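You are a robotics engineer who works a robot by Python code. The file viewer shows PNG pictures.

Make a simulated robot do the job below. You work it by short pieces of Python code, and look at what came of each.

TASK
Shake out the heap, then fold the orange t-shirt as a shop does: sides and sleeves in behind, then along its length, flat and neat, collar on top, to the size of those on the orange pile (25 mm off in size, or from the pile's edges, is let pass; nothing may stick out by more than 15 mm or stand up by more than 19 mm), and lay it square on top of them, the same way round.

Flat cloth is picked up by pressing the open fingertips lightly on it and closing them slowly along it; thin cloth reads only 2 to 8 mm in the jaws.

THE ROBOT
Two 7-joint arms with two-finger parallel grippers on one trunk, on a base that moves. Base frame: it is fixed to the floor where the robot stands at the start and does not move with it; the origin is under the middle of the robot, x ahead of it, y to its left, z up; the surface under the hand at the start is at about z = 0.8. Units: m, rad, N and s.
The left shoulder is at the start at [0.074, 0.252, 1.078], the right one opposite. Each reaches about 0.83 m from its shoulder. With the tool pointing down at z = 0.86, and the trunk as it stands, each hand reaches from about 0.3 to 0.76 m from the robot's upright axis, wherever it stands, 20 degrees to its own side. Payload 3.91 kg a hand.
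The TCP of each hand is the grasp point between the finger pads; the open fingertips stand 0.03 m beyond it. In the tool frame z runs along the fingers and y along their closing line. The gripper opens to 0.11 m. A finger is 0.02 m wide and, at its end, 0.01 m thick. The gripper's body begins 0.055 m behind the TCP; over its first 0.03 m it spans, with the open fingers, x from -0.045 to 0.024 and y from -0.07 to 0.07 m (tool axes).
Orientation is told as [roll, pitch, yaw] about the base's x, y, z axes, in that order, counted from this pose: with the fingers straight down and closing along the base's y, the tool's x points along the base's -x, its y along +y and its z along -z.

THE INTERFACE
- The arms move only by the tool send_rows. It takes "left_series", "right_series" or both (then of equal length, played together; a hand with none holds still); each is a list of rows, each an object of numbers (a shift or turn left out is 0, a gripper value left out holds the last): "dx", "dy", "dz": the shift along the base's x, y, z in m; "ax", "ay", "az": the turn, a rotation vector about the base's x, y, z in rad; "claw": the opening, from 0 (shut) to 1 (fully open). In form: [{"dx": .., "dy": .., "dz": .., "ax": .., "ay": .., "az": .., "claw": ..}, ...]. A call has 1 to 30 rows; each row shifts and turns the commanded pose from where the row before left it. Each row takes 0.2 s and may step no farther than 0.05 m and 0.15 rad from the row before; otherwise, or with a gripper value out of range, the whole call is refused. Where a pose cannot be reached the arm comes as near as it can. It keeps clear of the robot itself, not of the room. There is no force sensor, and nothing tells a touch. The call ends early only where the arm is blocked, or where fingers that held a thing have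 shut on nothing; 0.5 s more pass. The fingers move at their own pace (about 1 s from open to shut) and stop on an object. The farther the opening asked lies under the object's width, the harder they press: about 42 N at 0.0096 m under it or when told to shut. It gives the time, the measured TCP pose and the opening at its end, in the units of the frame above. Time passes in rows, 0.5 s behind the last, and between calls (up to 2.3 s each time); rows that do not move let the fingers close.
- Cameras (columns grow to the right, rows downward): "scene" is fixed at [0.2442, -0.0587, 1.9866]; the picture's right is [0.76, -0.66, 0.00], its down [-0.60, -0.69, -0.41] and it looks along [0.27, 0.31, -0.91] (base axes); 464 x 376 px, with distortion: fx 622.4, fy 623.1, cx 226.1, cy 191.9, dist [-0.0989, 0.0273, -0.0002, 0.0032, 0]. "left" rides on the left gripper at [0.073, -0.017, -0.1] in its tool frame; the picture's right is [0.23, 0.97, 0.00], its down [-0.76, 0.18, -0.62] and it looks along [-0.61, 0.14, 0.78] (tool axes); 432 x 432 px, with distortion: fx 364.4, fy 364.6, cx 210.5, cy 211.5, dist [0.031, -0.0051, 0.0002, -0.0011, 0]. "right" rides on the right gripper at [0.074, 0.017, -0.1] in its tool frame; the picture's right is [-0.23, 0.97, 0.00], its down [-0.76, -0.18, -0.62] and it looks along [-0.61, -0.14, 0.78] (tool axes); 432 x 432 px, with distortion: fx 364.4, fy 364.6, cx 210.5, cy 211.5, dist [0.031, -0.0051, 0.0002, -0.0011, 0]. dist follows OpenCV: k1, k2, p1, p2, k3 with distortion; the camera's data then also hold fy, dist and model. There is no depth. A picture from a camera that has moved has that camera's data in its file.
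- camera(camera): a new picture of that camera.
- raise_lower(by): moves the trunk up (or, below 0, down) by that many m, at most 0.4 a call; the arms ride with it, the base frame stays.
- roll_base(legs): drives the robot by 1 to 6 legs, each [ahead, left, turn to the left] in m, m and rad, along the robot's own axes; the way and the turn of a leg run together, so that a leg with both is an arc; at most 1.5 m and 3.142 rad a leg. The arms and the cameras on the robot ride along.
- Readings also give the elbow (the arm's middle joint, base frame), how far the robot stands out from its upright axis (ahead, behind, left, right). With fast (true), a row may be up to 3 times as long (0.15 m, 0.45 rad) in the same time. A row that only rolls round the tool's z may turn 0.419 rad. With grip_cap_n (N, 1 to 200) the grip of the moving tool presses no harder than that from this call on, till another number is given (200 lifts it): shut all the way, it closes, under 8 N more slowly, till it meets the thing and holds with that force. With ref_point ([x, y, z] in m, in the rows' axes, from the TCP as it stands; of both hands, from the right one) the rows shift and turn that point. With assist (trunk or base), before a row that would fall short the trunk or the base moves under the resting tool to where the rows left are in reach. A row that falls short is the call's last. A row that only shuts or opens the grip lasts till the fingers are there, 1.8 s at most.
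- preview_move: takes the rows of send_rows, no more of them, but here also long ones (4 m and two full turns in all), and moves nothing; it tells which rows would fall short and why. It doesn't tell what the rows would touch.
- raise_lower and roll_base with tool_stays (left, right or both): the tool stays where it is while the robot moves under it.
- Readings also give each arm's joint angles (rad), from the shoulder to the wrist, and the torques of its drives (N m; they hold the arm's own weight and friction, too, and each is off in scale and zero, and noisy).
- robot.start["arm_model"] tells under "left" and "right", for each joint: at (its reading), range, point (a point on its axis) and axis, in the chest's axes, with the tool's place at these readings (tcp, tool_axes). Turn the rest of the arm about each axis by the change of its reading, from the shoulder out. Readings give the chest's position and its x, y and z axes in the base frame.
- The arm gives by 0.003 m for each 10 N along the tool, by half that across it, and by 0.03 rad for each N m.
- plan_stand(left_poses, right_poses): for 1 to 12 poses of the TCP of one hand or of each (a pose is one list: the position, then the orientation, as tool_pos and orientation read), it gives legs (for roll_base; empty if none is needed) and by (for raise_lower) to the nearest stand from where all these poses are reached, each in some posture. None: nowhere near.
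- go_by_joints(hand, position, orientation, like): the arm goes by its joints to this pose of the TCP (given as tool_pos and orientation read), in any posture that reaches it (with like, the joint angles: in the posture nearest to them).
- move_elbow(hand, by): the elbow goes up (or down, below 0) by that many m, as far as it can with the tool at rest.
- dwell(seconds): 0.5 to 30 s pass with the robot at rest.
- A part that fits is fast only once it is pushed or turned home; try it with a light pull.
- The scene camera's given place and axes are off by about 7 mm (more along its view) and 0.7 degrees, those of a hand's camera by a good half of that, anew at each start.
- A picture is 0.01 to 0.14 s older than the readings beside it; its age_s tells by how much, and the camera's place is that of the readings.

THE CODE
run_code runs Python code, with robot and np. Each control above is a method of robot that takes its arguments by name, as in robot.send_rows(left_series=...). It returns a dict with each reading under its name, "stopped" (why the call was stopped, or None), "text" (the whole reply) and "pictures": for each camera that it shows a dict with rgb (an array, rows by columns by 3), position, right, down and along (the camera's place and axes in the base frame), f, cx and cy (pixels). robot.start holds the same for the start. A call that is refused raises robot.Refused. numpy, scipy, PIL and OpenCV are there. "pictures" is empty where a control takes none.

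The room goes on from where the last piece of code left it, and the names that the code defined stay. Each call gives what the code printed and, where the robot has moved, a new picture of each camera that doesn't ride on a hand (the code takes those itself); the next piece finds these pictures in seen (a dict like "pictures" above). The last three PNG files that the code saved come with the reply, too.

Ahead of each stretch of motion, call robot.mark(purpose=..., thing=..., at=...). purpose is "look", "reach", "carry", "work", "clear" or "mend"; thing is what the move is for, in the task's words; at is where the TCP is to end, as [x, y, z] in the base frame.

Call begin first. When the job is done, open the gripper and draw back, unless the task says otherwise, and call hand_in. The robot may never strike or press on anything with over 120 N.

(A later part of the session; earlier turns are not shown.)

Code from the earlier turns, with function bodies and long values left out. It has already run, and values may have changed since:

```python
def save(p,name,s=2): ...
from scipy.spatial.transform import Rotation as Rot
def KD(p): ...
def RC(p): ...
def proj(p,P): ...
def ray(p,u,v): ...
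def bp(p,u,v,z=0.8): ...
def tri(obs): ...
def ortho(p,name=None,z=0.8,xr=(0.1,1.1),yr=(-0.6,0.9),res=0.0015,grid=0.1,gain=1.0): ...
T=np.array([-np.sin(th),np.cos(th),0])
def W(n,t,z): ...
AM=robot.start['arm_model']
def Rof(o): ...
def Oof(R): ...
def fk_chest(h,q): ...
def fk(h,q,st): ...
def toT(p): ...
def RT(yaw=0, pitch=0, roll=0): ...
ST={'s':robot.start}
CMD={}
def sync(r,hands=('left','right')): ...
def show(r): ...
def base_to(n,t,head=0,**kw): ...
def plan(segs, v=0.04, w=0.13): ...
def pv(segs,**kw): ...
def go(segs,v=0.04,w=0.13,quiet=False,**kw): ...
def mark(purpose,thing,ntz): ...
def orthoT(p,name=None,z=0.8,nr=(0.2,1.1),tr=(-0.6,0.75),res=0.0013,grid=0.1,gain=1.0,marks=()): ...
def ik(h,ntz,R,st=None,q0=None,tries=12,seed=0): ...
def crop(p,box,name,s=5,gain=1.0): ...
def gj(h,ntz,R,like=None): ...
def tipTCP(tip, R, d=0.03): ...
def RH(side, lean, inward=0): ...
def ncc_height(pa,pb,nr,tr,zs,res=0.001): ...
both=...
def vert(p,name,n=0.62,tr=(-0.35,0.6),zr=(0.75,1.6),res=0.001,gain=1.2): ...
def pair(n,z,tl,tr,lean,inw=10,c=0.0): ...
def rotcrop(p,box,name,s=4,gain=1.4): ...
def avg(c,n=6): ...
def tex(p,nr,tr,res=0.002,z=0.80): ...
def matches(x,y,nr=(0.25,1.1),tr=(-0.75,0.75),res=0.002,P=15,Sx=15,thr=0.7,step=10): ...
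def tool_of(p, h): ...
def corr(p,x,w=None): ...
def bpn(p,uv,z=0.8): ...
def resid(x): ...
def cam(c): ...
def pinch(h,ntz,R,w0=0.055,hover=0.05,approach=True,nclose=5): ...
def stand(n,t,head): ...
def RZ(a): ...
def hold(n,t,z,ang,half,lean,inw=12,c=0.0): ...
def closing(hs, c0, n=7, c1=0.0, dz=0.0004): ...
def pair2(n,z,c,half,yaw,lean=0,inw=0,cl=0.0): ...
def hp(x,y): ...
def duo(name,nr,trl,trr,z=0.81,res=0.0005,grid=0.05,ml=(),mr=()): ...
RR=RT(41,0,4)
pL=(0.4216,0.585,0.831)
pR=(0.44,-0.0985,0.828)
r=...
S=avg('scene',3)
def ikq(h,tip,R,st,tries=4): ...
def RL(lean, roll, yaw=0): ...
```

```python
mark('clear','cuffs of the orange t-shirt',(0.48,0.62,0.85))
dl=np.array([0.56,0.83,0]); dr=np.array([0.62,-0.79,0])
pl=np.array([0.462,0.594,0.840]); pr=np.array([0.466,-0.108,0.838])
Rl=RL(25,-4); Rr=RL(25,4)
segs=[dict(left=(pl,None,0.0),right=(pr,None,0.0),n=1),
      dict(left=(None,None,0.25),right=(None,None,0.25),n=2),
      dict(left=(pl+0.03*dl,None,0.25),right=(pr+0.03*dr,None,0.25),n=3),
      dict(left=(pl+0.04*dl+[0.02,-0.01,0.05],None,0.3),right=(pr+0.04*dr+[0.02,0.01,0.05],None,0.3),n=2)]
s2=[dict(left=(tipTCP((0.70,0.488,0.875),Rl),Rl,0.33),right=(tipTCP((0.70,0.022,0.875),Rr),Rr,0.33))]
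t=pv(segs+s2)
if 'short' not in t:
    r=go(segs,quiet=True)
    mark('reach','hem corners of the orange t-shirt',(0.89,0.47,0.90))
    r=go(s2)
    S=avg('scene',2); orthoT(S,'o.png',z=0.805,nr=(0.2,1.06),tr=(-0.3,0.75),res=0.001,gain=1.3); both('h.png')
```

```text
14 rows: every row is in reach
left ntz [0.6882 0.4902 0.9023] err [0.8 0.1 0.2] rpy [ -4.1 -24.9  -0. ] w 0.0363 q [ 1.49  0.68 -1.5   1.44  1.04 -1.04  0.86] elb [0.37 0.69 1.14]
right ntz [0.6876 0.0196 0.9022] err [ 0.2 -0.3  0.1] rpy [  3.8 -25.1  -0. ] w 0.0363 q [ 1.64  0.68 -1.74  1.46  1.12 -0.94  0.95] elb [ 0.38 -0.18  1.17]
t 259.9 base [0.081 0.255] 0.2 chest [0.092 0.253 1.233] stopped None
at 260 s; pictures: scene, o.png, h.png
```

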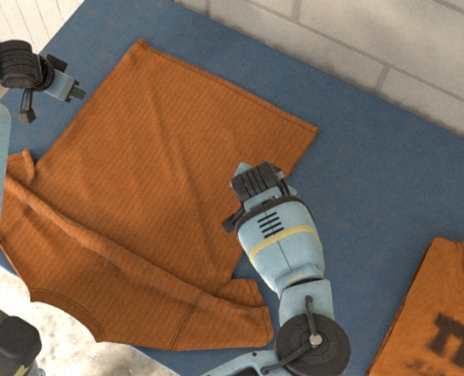

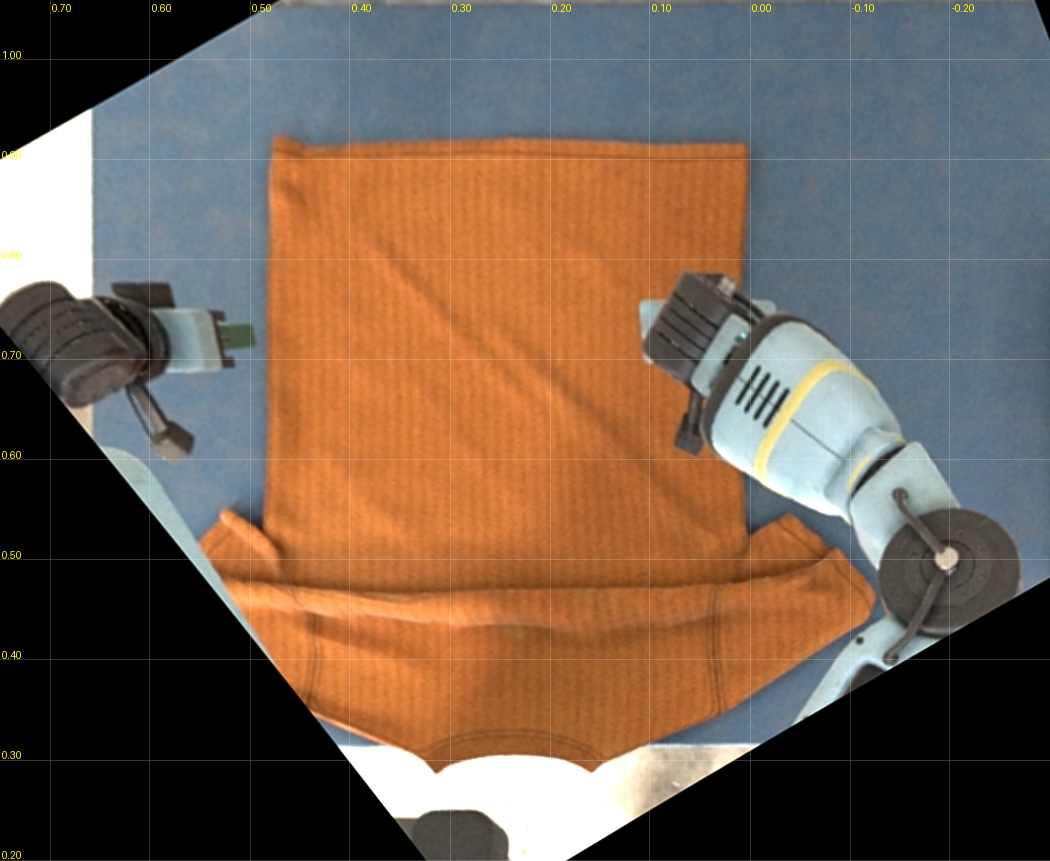

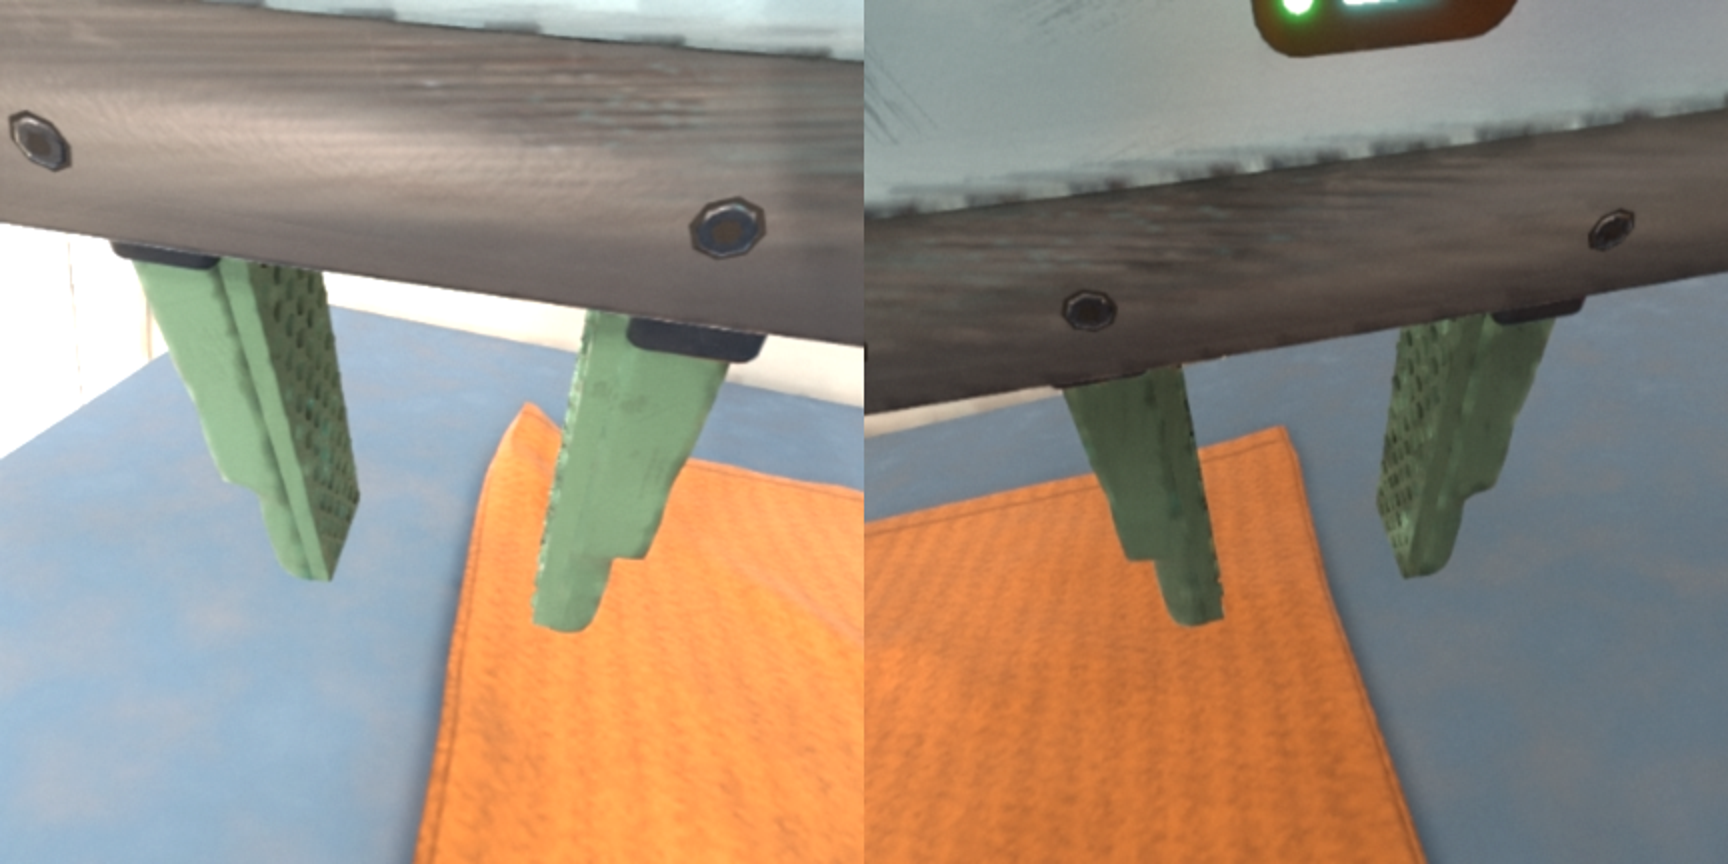

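```python
r=base_to(0.265,0.24,0)
both('h.png'); duo('d.png',(0.80,1.0),(0.36,0.56),(-0.08,0.12),z=0.804,res=0.0003,grid=0.02)
S=avg('scene',2); orthoT(S,'o.png',z=0.805,nr=(0.2,1.06),tr=(-0.3,0.75),res=0.001,gain=1.3)
```

```text
left ntz [0.8735 0.4747 0.9022] err [0. 0. 0.] rpy [ -4.1 -24.9  -0.2] w 0.0363 q [ 1.49  0.68 -1.5   1.44  1.04 -1.04  0.86] elb [0.56 0.68 1.14]
right ntz [0.8723 0.0036 0.9024] err [0. 0. 0.] rpy [  3.7 -25.1   0.1] w 0.0363 q [ 1.64  0.68 -1.74  1.46  1.12 -0.94  0.94] elb [ 0.57 -0.2   1.17]
t 262.0 base [0.27  0.238] 0.1 chest [0.278 0.238 1.233] stopped None
at 262 s; pictures: scene, h.png, d.png, o.png
```

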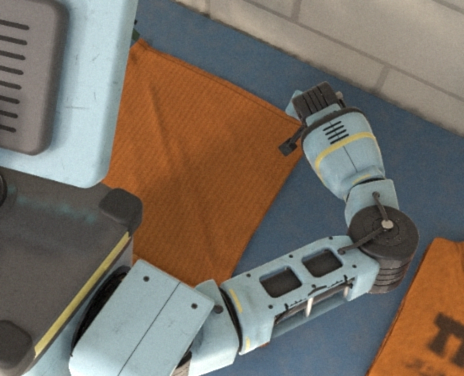

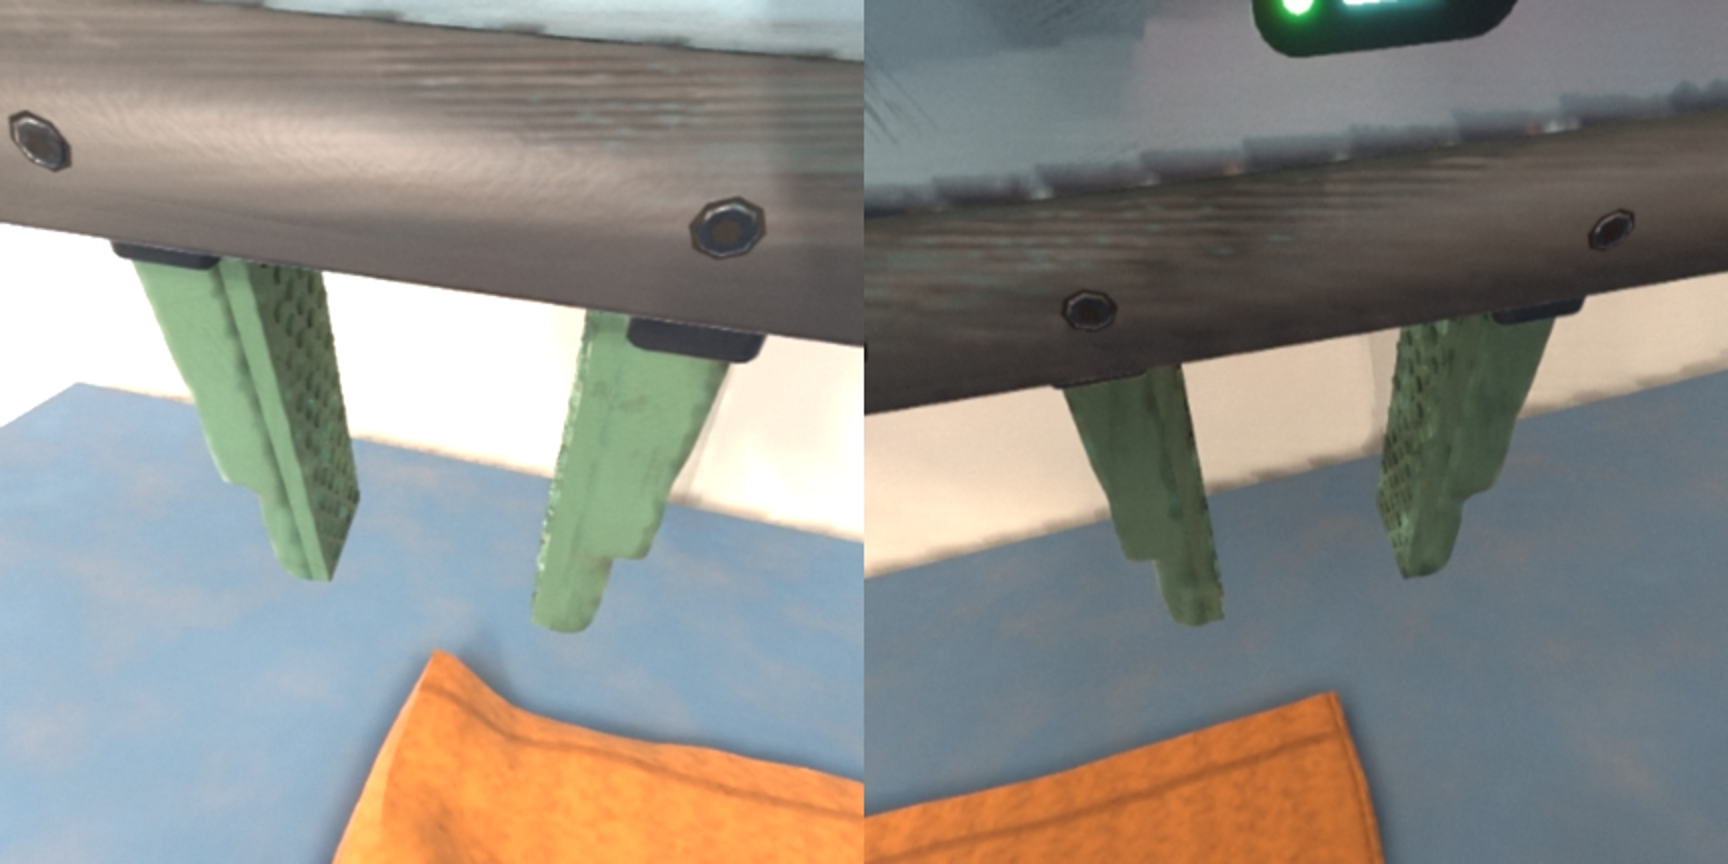

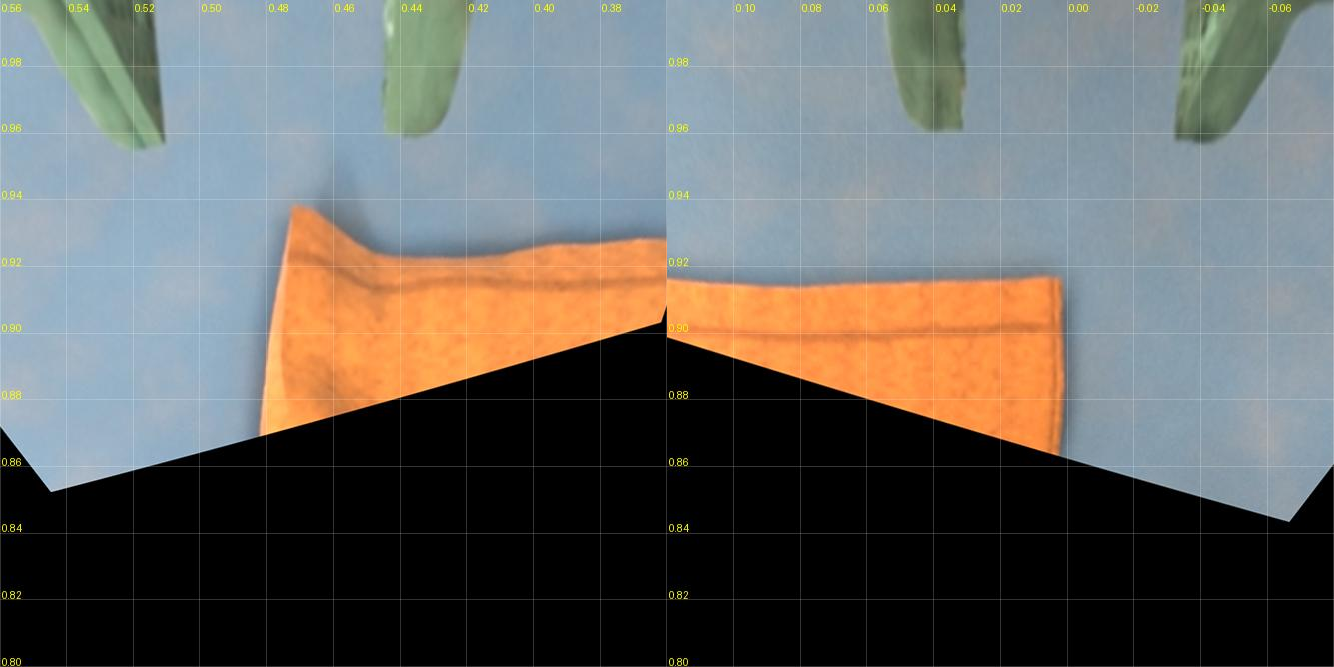

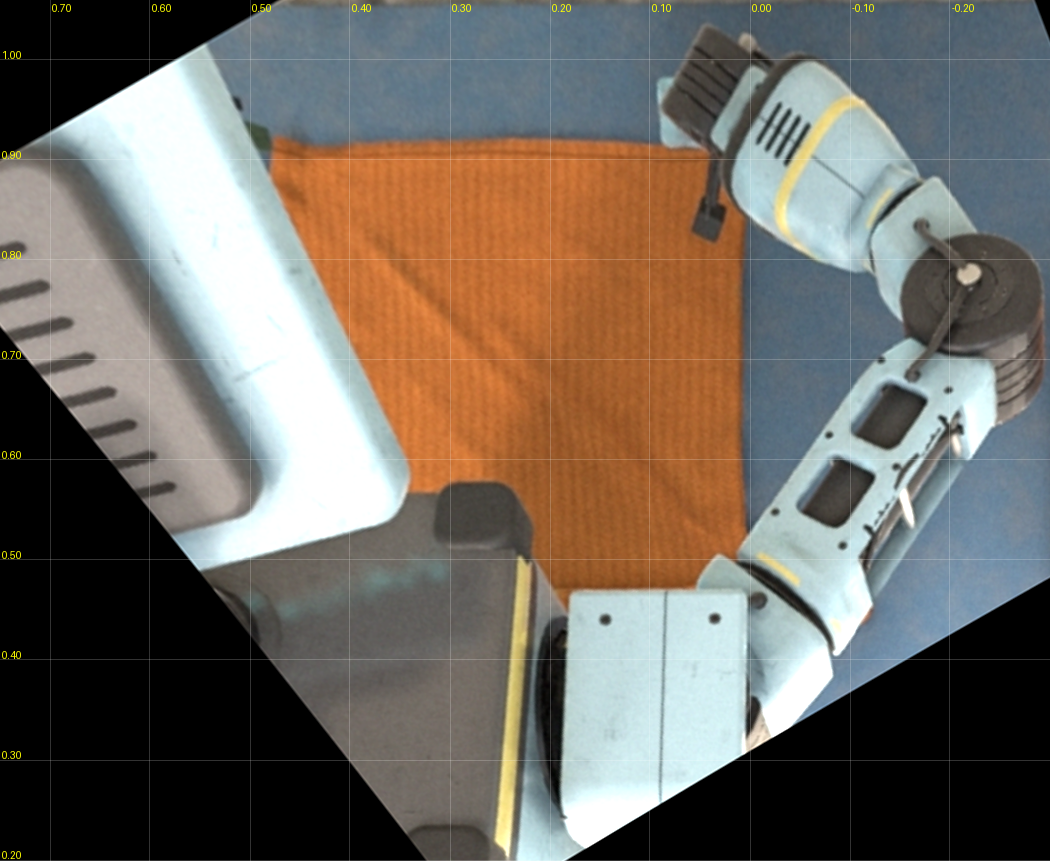

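```python
mark('reach','hem corners of the orange t-shirt',(0.885,0.474,0.83))
def TP(tip,R,c=None): return (tipTCP(tip,R),R,c)
segs=[dict(left=TP((0.895,0.474,0.822),Rl,0.33),right=TP((0.895,0.008,0.820),Rr,0.33),n=2),
      dict(left=TP((0.895,0.474,0.8030),Rl,0.33),right=TP((0.895,0.008,0.8010),Rr,0.33),n=2)]
t=pv(segs)
if 'short' not in t:
    q0=ST['s']; r=go(segs)
    print(q0['left_joint torques'],r['left_joint torques']); print(q0['right_joint torques'],r['right_joint torques'])
    both('h.png')
```

```text
4 rows: every row is in reach
left ntz [0.8829 0.4769 0.8337] err [0.5 0.8 3.6] rpy [ -3.9 -25.3  -0. ] w 0.0363 q [ 1.38  0.6  -1.51  1.26  0.98 -0.91  0.81] elb [0.56 0.65 1.1 ]
right ntz [0.8827 0.0057 0.8285] err [ 0.3 -0.2  0.4] rpy [  3.8 -25.1   0.1] w 0.0363 q [ 1.5   0.58 -1.73  1.25  1.07 -0.81  0.9 ] elb [ 0.57 -0.17  1.13]
t 263.4 base [0.271 0.238] 0.1 chest [0.278 0.238 1.233] stopped None
[18.5, 1.4, 7.41, 1.69, -0.29, 0.27, 0.0] [13.8, 1.45, 4.02, 2.12, 0.22, 0.04, 0.05]
[20.38, 1.68, 7.26, 0.11, -0.1, 0.09, -0.02] [20.34, 2.34, 6.12, 0.25, -0.01, -0.09, -0.04]
at 263 s; pictures: scene, h.png
```

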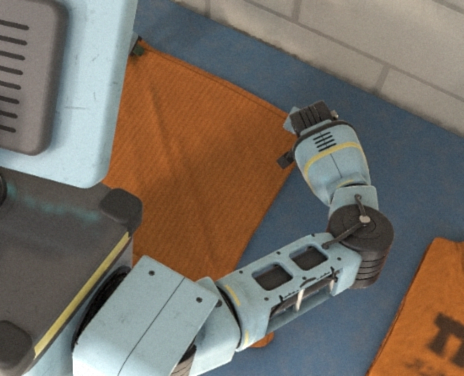

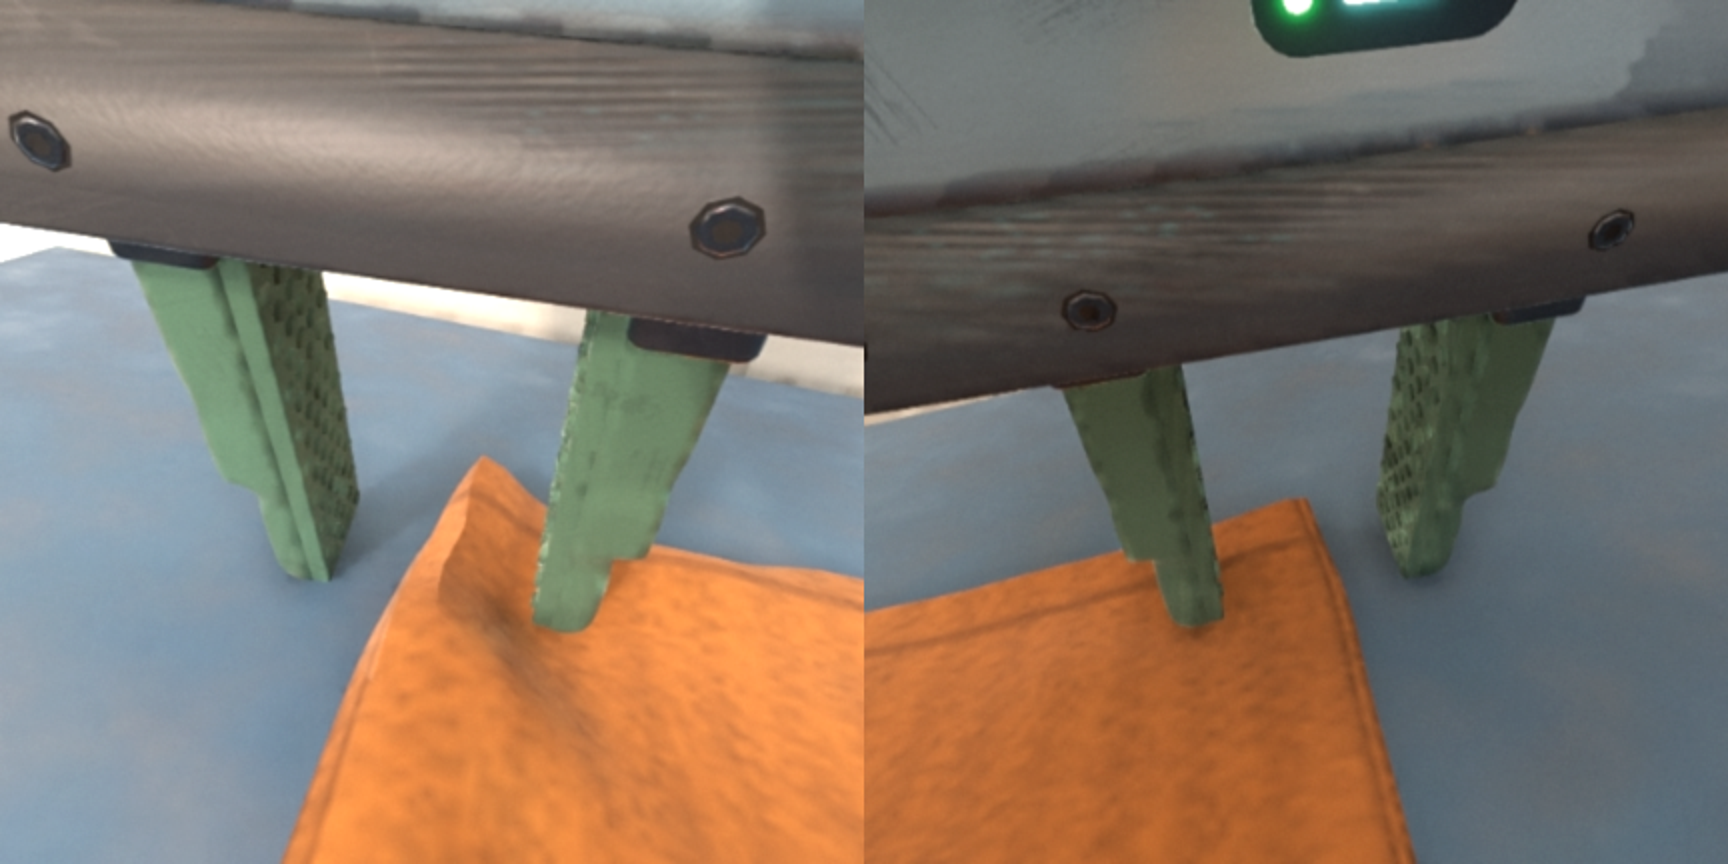

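```python
segs=[dict(left=TP((0.895,0.469,0.8055),Rl,0.16),right=TP((0.895,0.013,0.8003),Rr,0.16),n=2),
      dict(left=TP((0.895,0.464,0.8055),Rl,0.0),right=TP((0.895,0.018,0.8003),Rr,0.0),n=2),
      dict(left=(None,None,0.0),right=(None,None,0.0),n=1),
      dict(left=TP((0.897,0.464,0.816),Rl,0.0),right=TP((0.897,0.018,0.812),Rr,0.0),n=1)]
r=go(segs); both('h.png')
```

```text
left ntz [0.8846 0.4659 0.8428] err [ 0.3 -0.1 -0.3] rpy [ -3.8 -25.   -0.2] w 0.0026 q [ 1.41  0.59 -1.53  1.27  1.   -0.93  0.83] elb [0.57 0.65 1.11]
right ntz [0.8844 0.0157 0.839 ] err [ 0.  -0.2 -0.1] rpy [  3.9 -25.2   0.1] w 0.0024 q [ 1.53  0.58 -1.75  1.28  1.08 -0.82  0.93] elb [ 0.58 -0.17  1.13]
t 265.0 base [0.271 0.238] 0.1 chest [0.279 0.238 1.232] stopped None
at 265 s; pictures: scene, h.png
```

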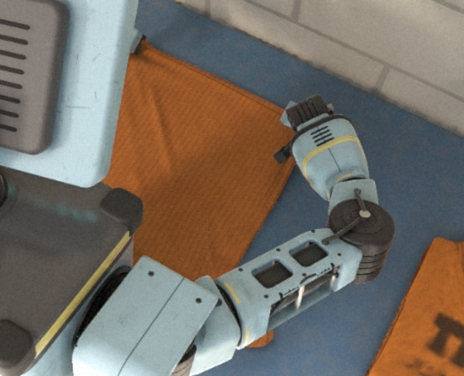

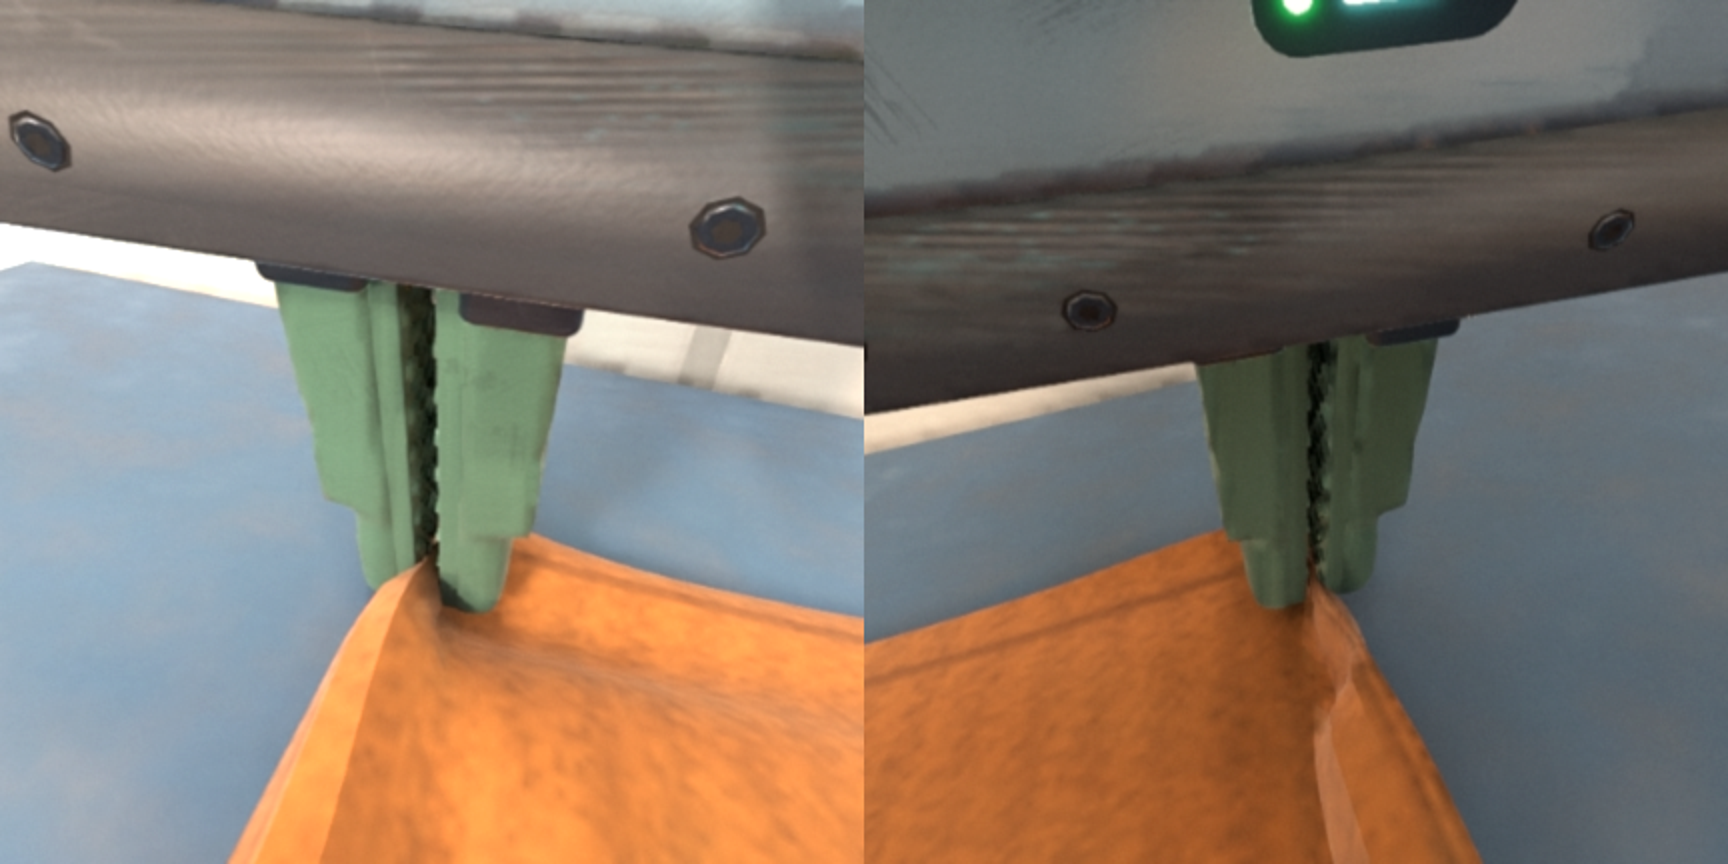

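```python
Rl2=RL(30,-4); Rr2=RL(30,4)
mark('work','orange t-shirt: pull it flat by the hem',(0.945,0.466,0.84))
segs=[dict(left=TP((0.960,0.466,0.816),Rl2,0.0),right=TP((0.960,0.016,0.812),Rr2,0.0),n=5)]
t=pv(segs)
if 'short' not in t:
    r=go(segs); both('h.png')
    S=avg('scene',3); orthoT(S,'o.png',z=0.805,nr=(0.2,1.06),tr=(-0.3,0.75),res=0.001,gain=1.3)
```

```text
5 rows: every row is in reach
left ntz [0.9458 0.4677 0.8416] err [ 0.8 -0.4 -0.3] rpy [ -3.7 -30.   -0.2] w 0.0026 q [ 1.41  0.44 -1.49  0.95  1.03 -0.8   0.66] elb [0.58 0.6  1.1 ]
right ntz [0.9451 0.0137 0.8375] err [ 0.  -0.2 -0.4] rpy [  4.2 -29.9  -0. ] w 0.0024 q [ 1.5   0.44 -1.69  0.96  1.15 -0.72  0.73] elb [ 0.59 -0.13  1.12]
t 266.5 base [0.271 0.238] 0.1 chest [0.279 0.238 1.233] stopped None
at 267 s; pictures: scene, h.png, o.png
```

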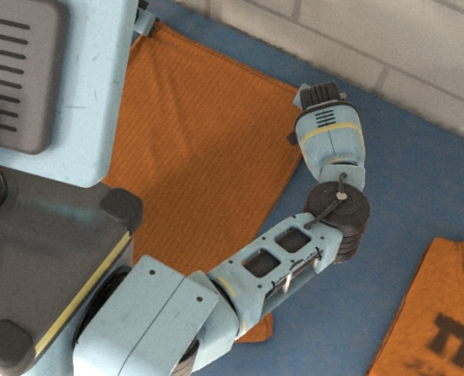

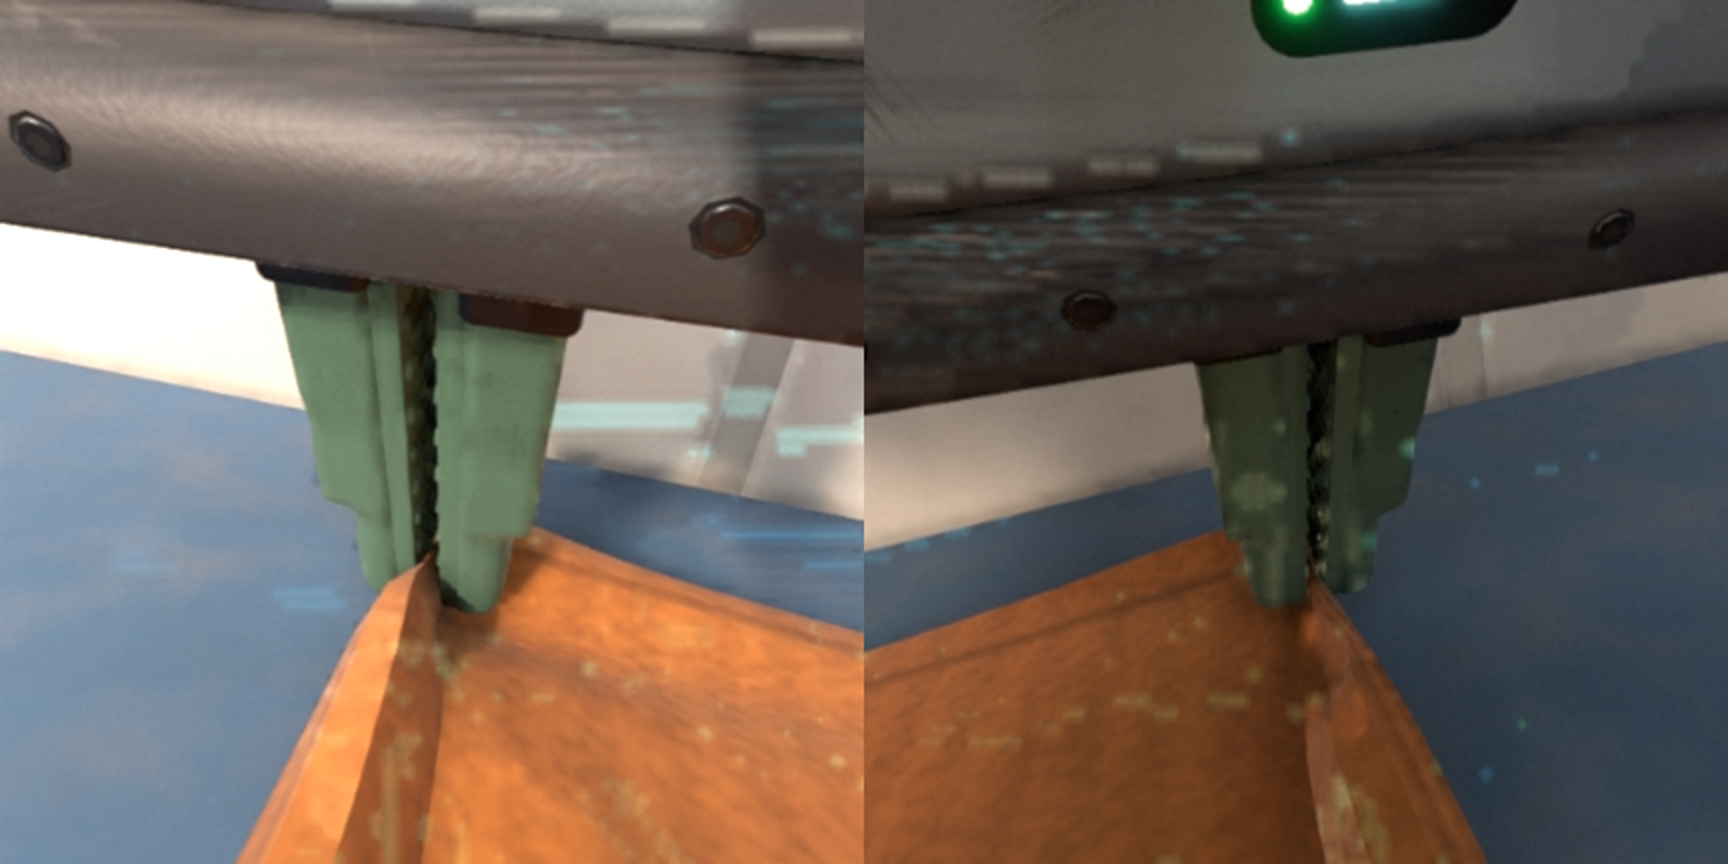

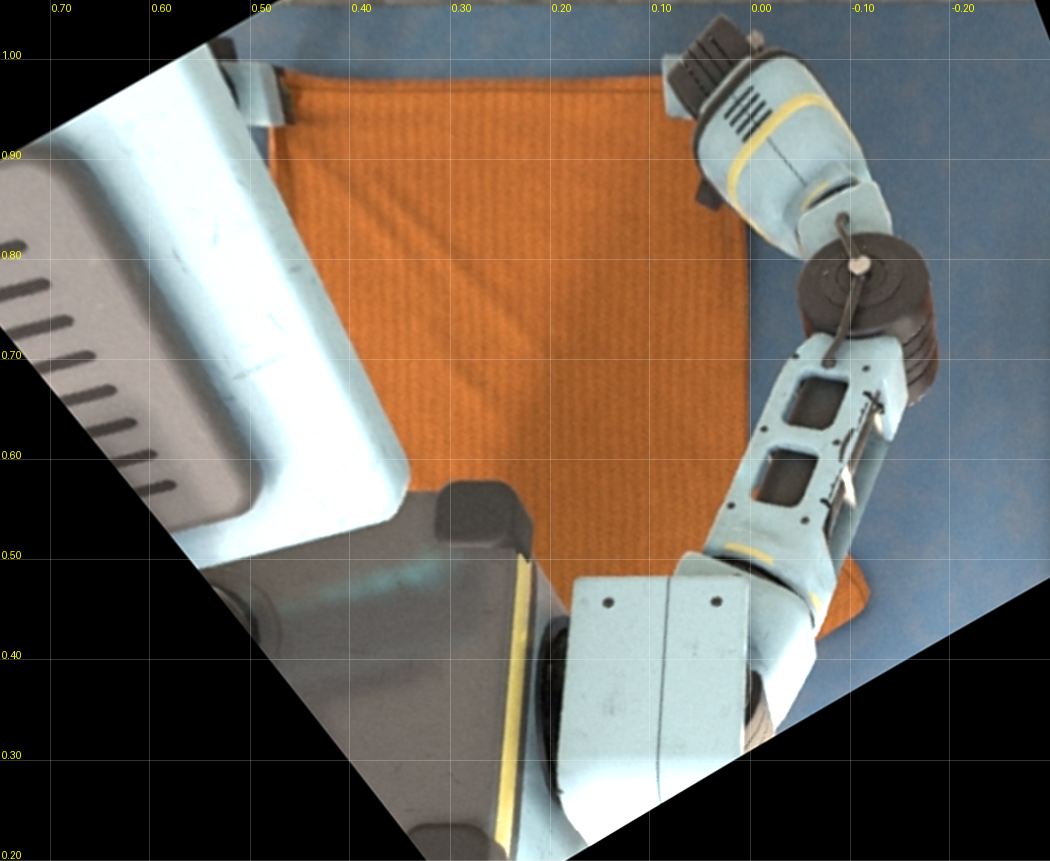

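```python
mark('clear','hem corners of the orange t-shirt',(0.93,0.50,0.89))
segs=[dict(left=TP((0.960,0.467,0.813),Rl2,0.0),right=TP((0.960,0.015,0.808),Rr2,0.0),n=1),
      dict(left=(None,None,0.22),right=(None,None,0.22),n=2),
      dict(left=TP((0.961,0.499,0.8135),Rl2,0.22),right=TP((0.961,-0.017,0.8085),Rr2,0.22),n=3),
      dict(left=TP((0.93,0.515,0.87),Rl2,0.3),right=TP((0.93,-0.033,0.87),Rr2,0.3),n=2)]
s2=[dict(left=((0.66,0.60,0.95),RT(-20,0,0),0.33),right=((0.66,-0.12,0.95),RT(20,0,0),0.33))]
t=pv(segs+s2)
if 'short' not in t:
    r=go(segs,quiet=True)
    both('h.png')
    mark('reach','cuffs of the orange t-shirt',(0.48,0.60,0.95))
    r=go(s2,v=0.045,quiet=True)
    r=base_to(0.085,0.245,0)
    S=avg('scene',3); orthoT(S,'o.png',z=0.805,nr=(0.2,1.06),tr=(-0.3,0.75),res=0.001,gain=1.3)
    both('h2.png')
```

```text
15 rows: every row is in reach
left ntz [0.4783 0.6069 0.9505] err [0. 0. 0.] rpy [ -0.    0.1 -20. ] w 0.0367 q [ 1.56  1.24 -1.53  2.03  1.4  -1.42  0.45] elb [0.25 0.8  1.19]
right ntz [ 0.4788 -0.112   0.9502] err [0. 0. 0.] rpy [ 0.1 -0.1 20.1] w 0.0365 q [ 1.78  1.24 -1.8   2.04  1.44 -1.33  0.47] elb [ 0.25 -0.31  1.22]
t 273.6 base [0.084 0.249] 0.2 chest [0.097 0.245 1.234] stopped None
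at 274 s; pictures: scene, h.png, o.png, h2.png
```

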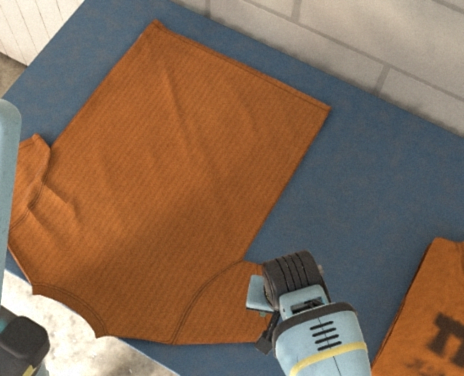

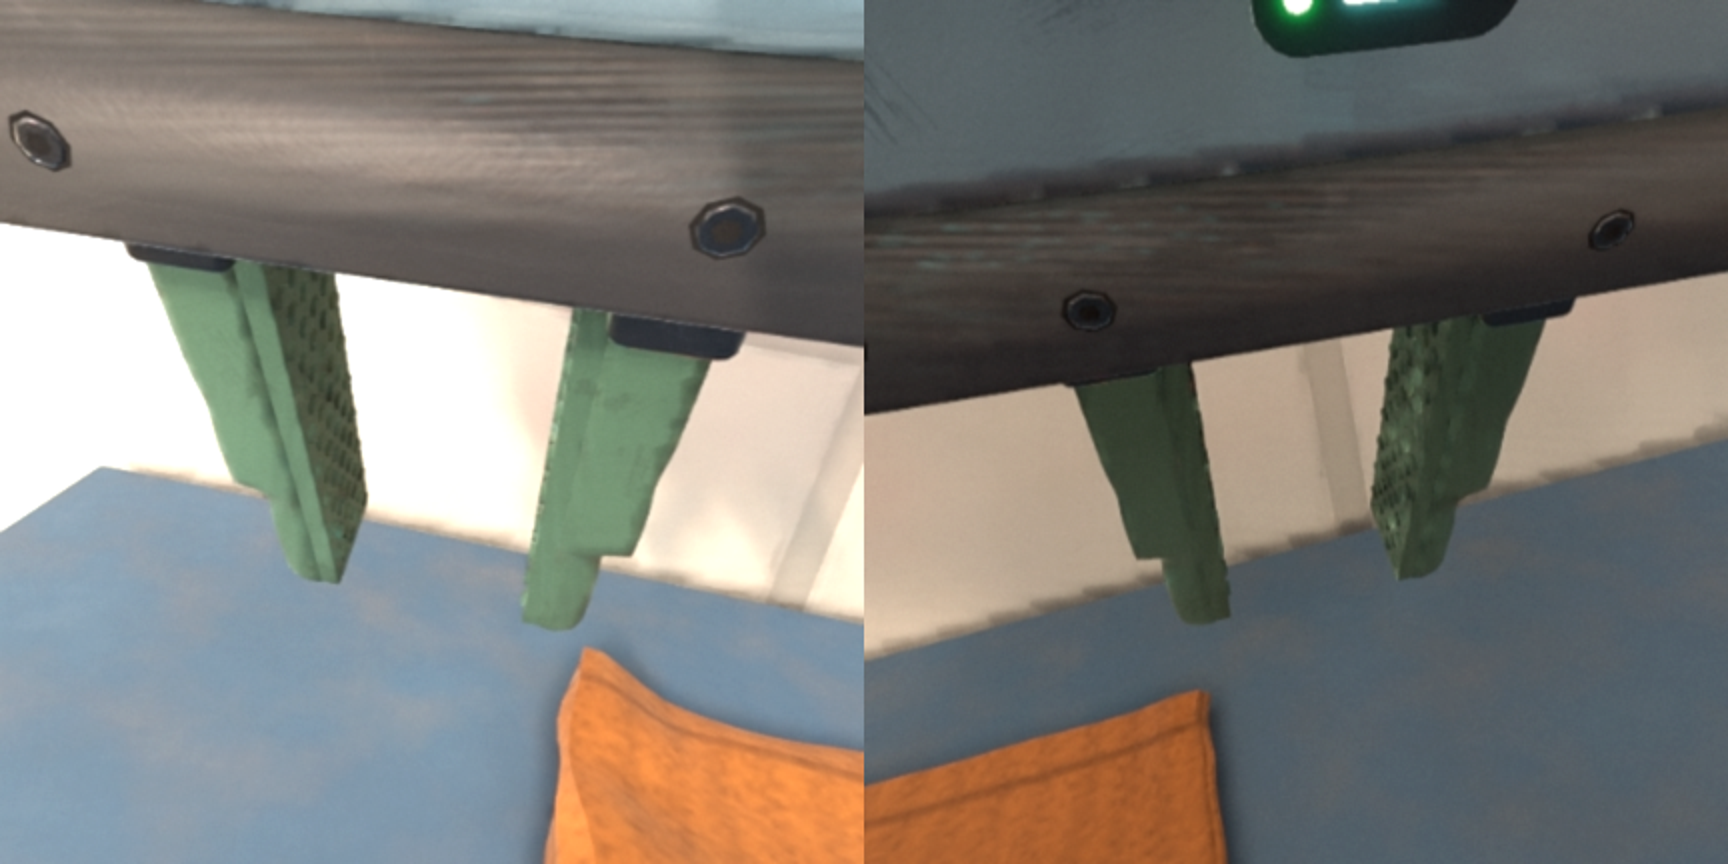

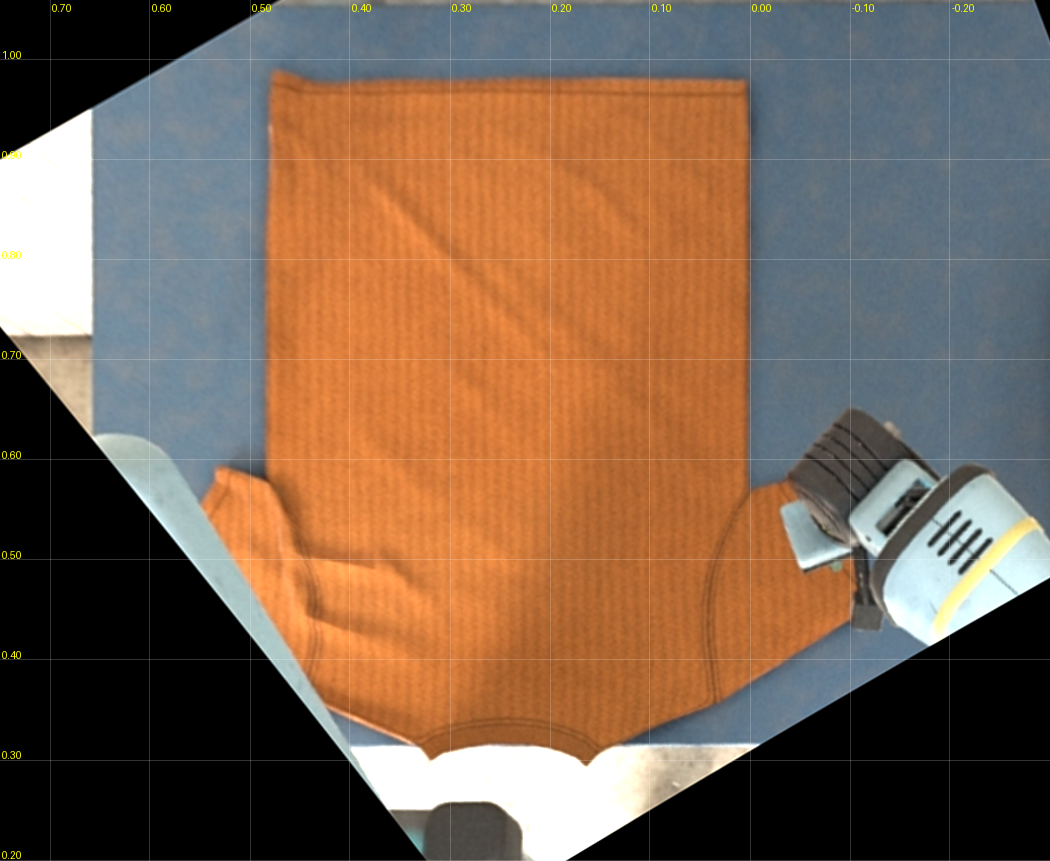

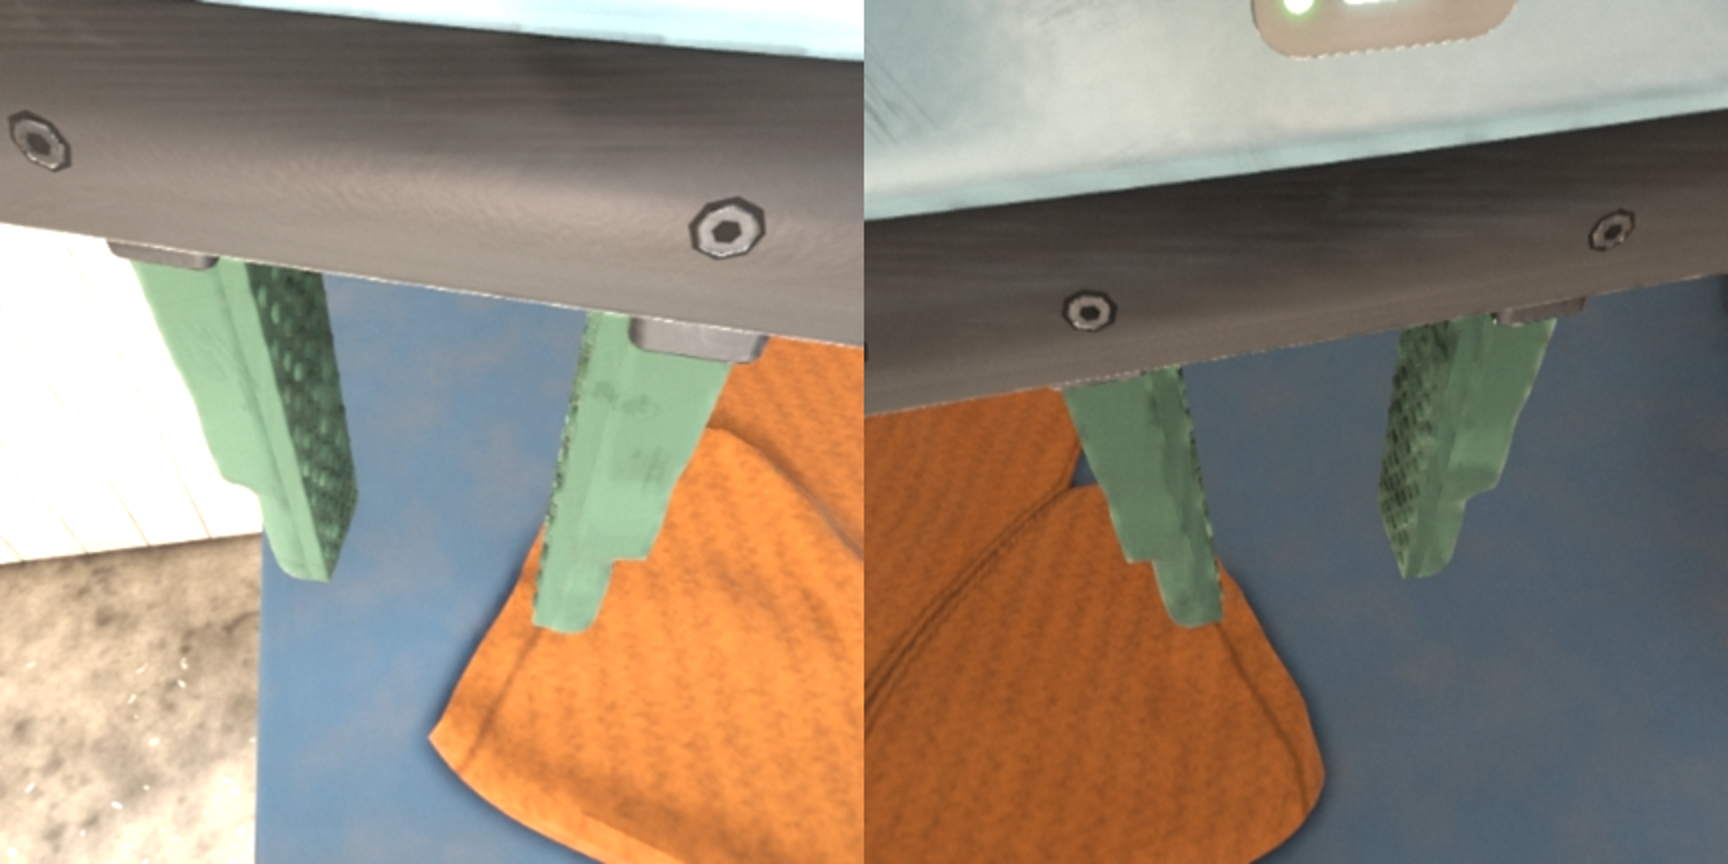

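```python
duo('d.png',(0.34,0.68),(0.36,0.68),(-0.2,0.12),z=0.805,res=0.0004,grid=0.02)
orthoT(S,'o.png',z=0.805,nr=(0.26,0.66),tr=(0.2,0.66),res=0.0005,gain=1.3,grid=0.05)
```

```text
at 274 s; pictures: d.png, o.png
```

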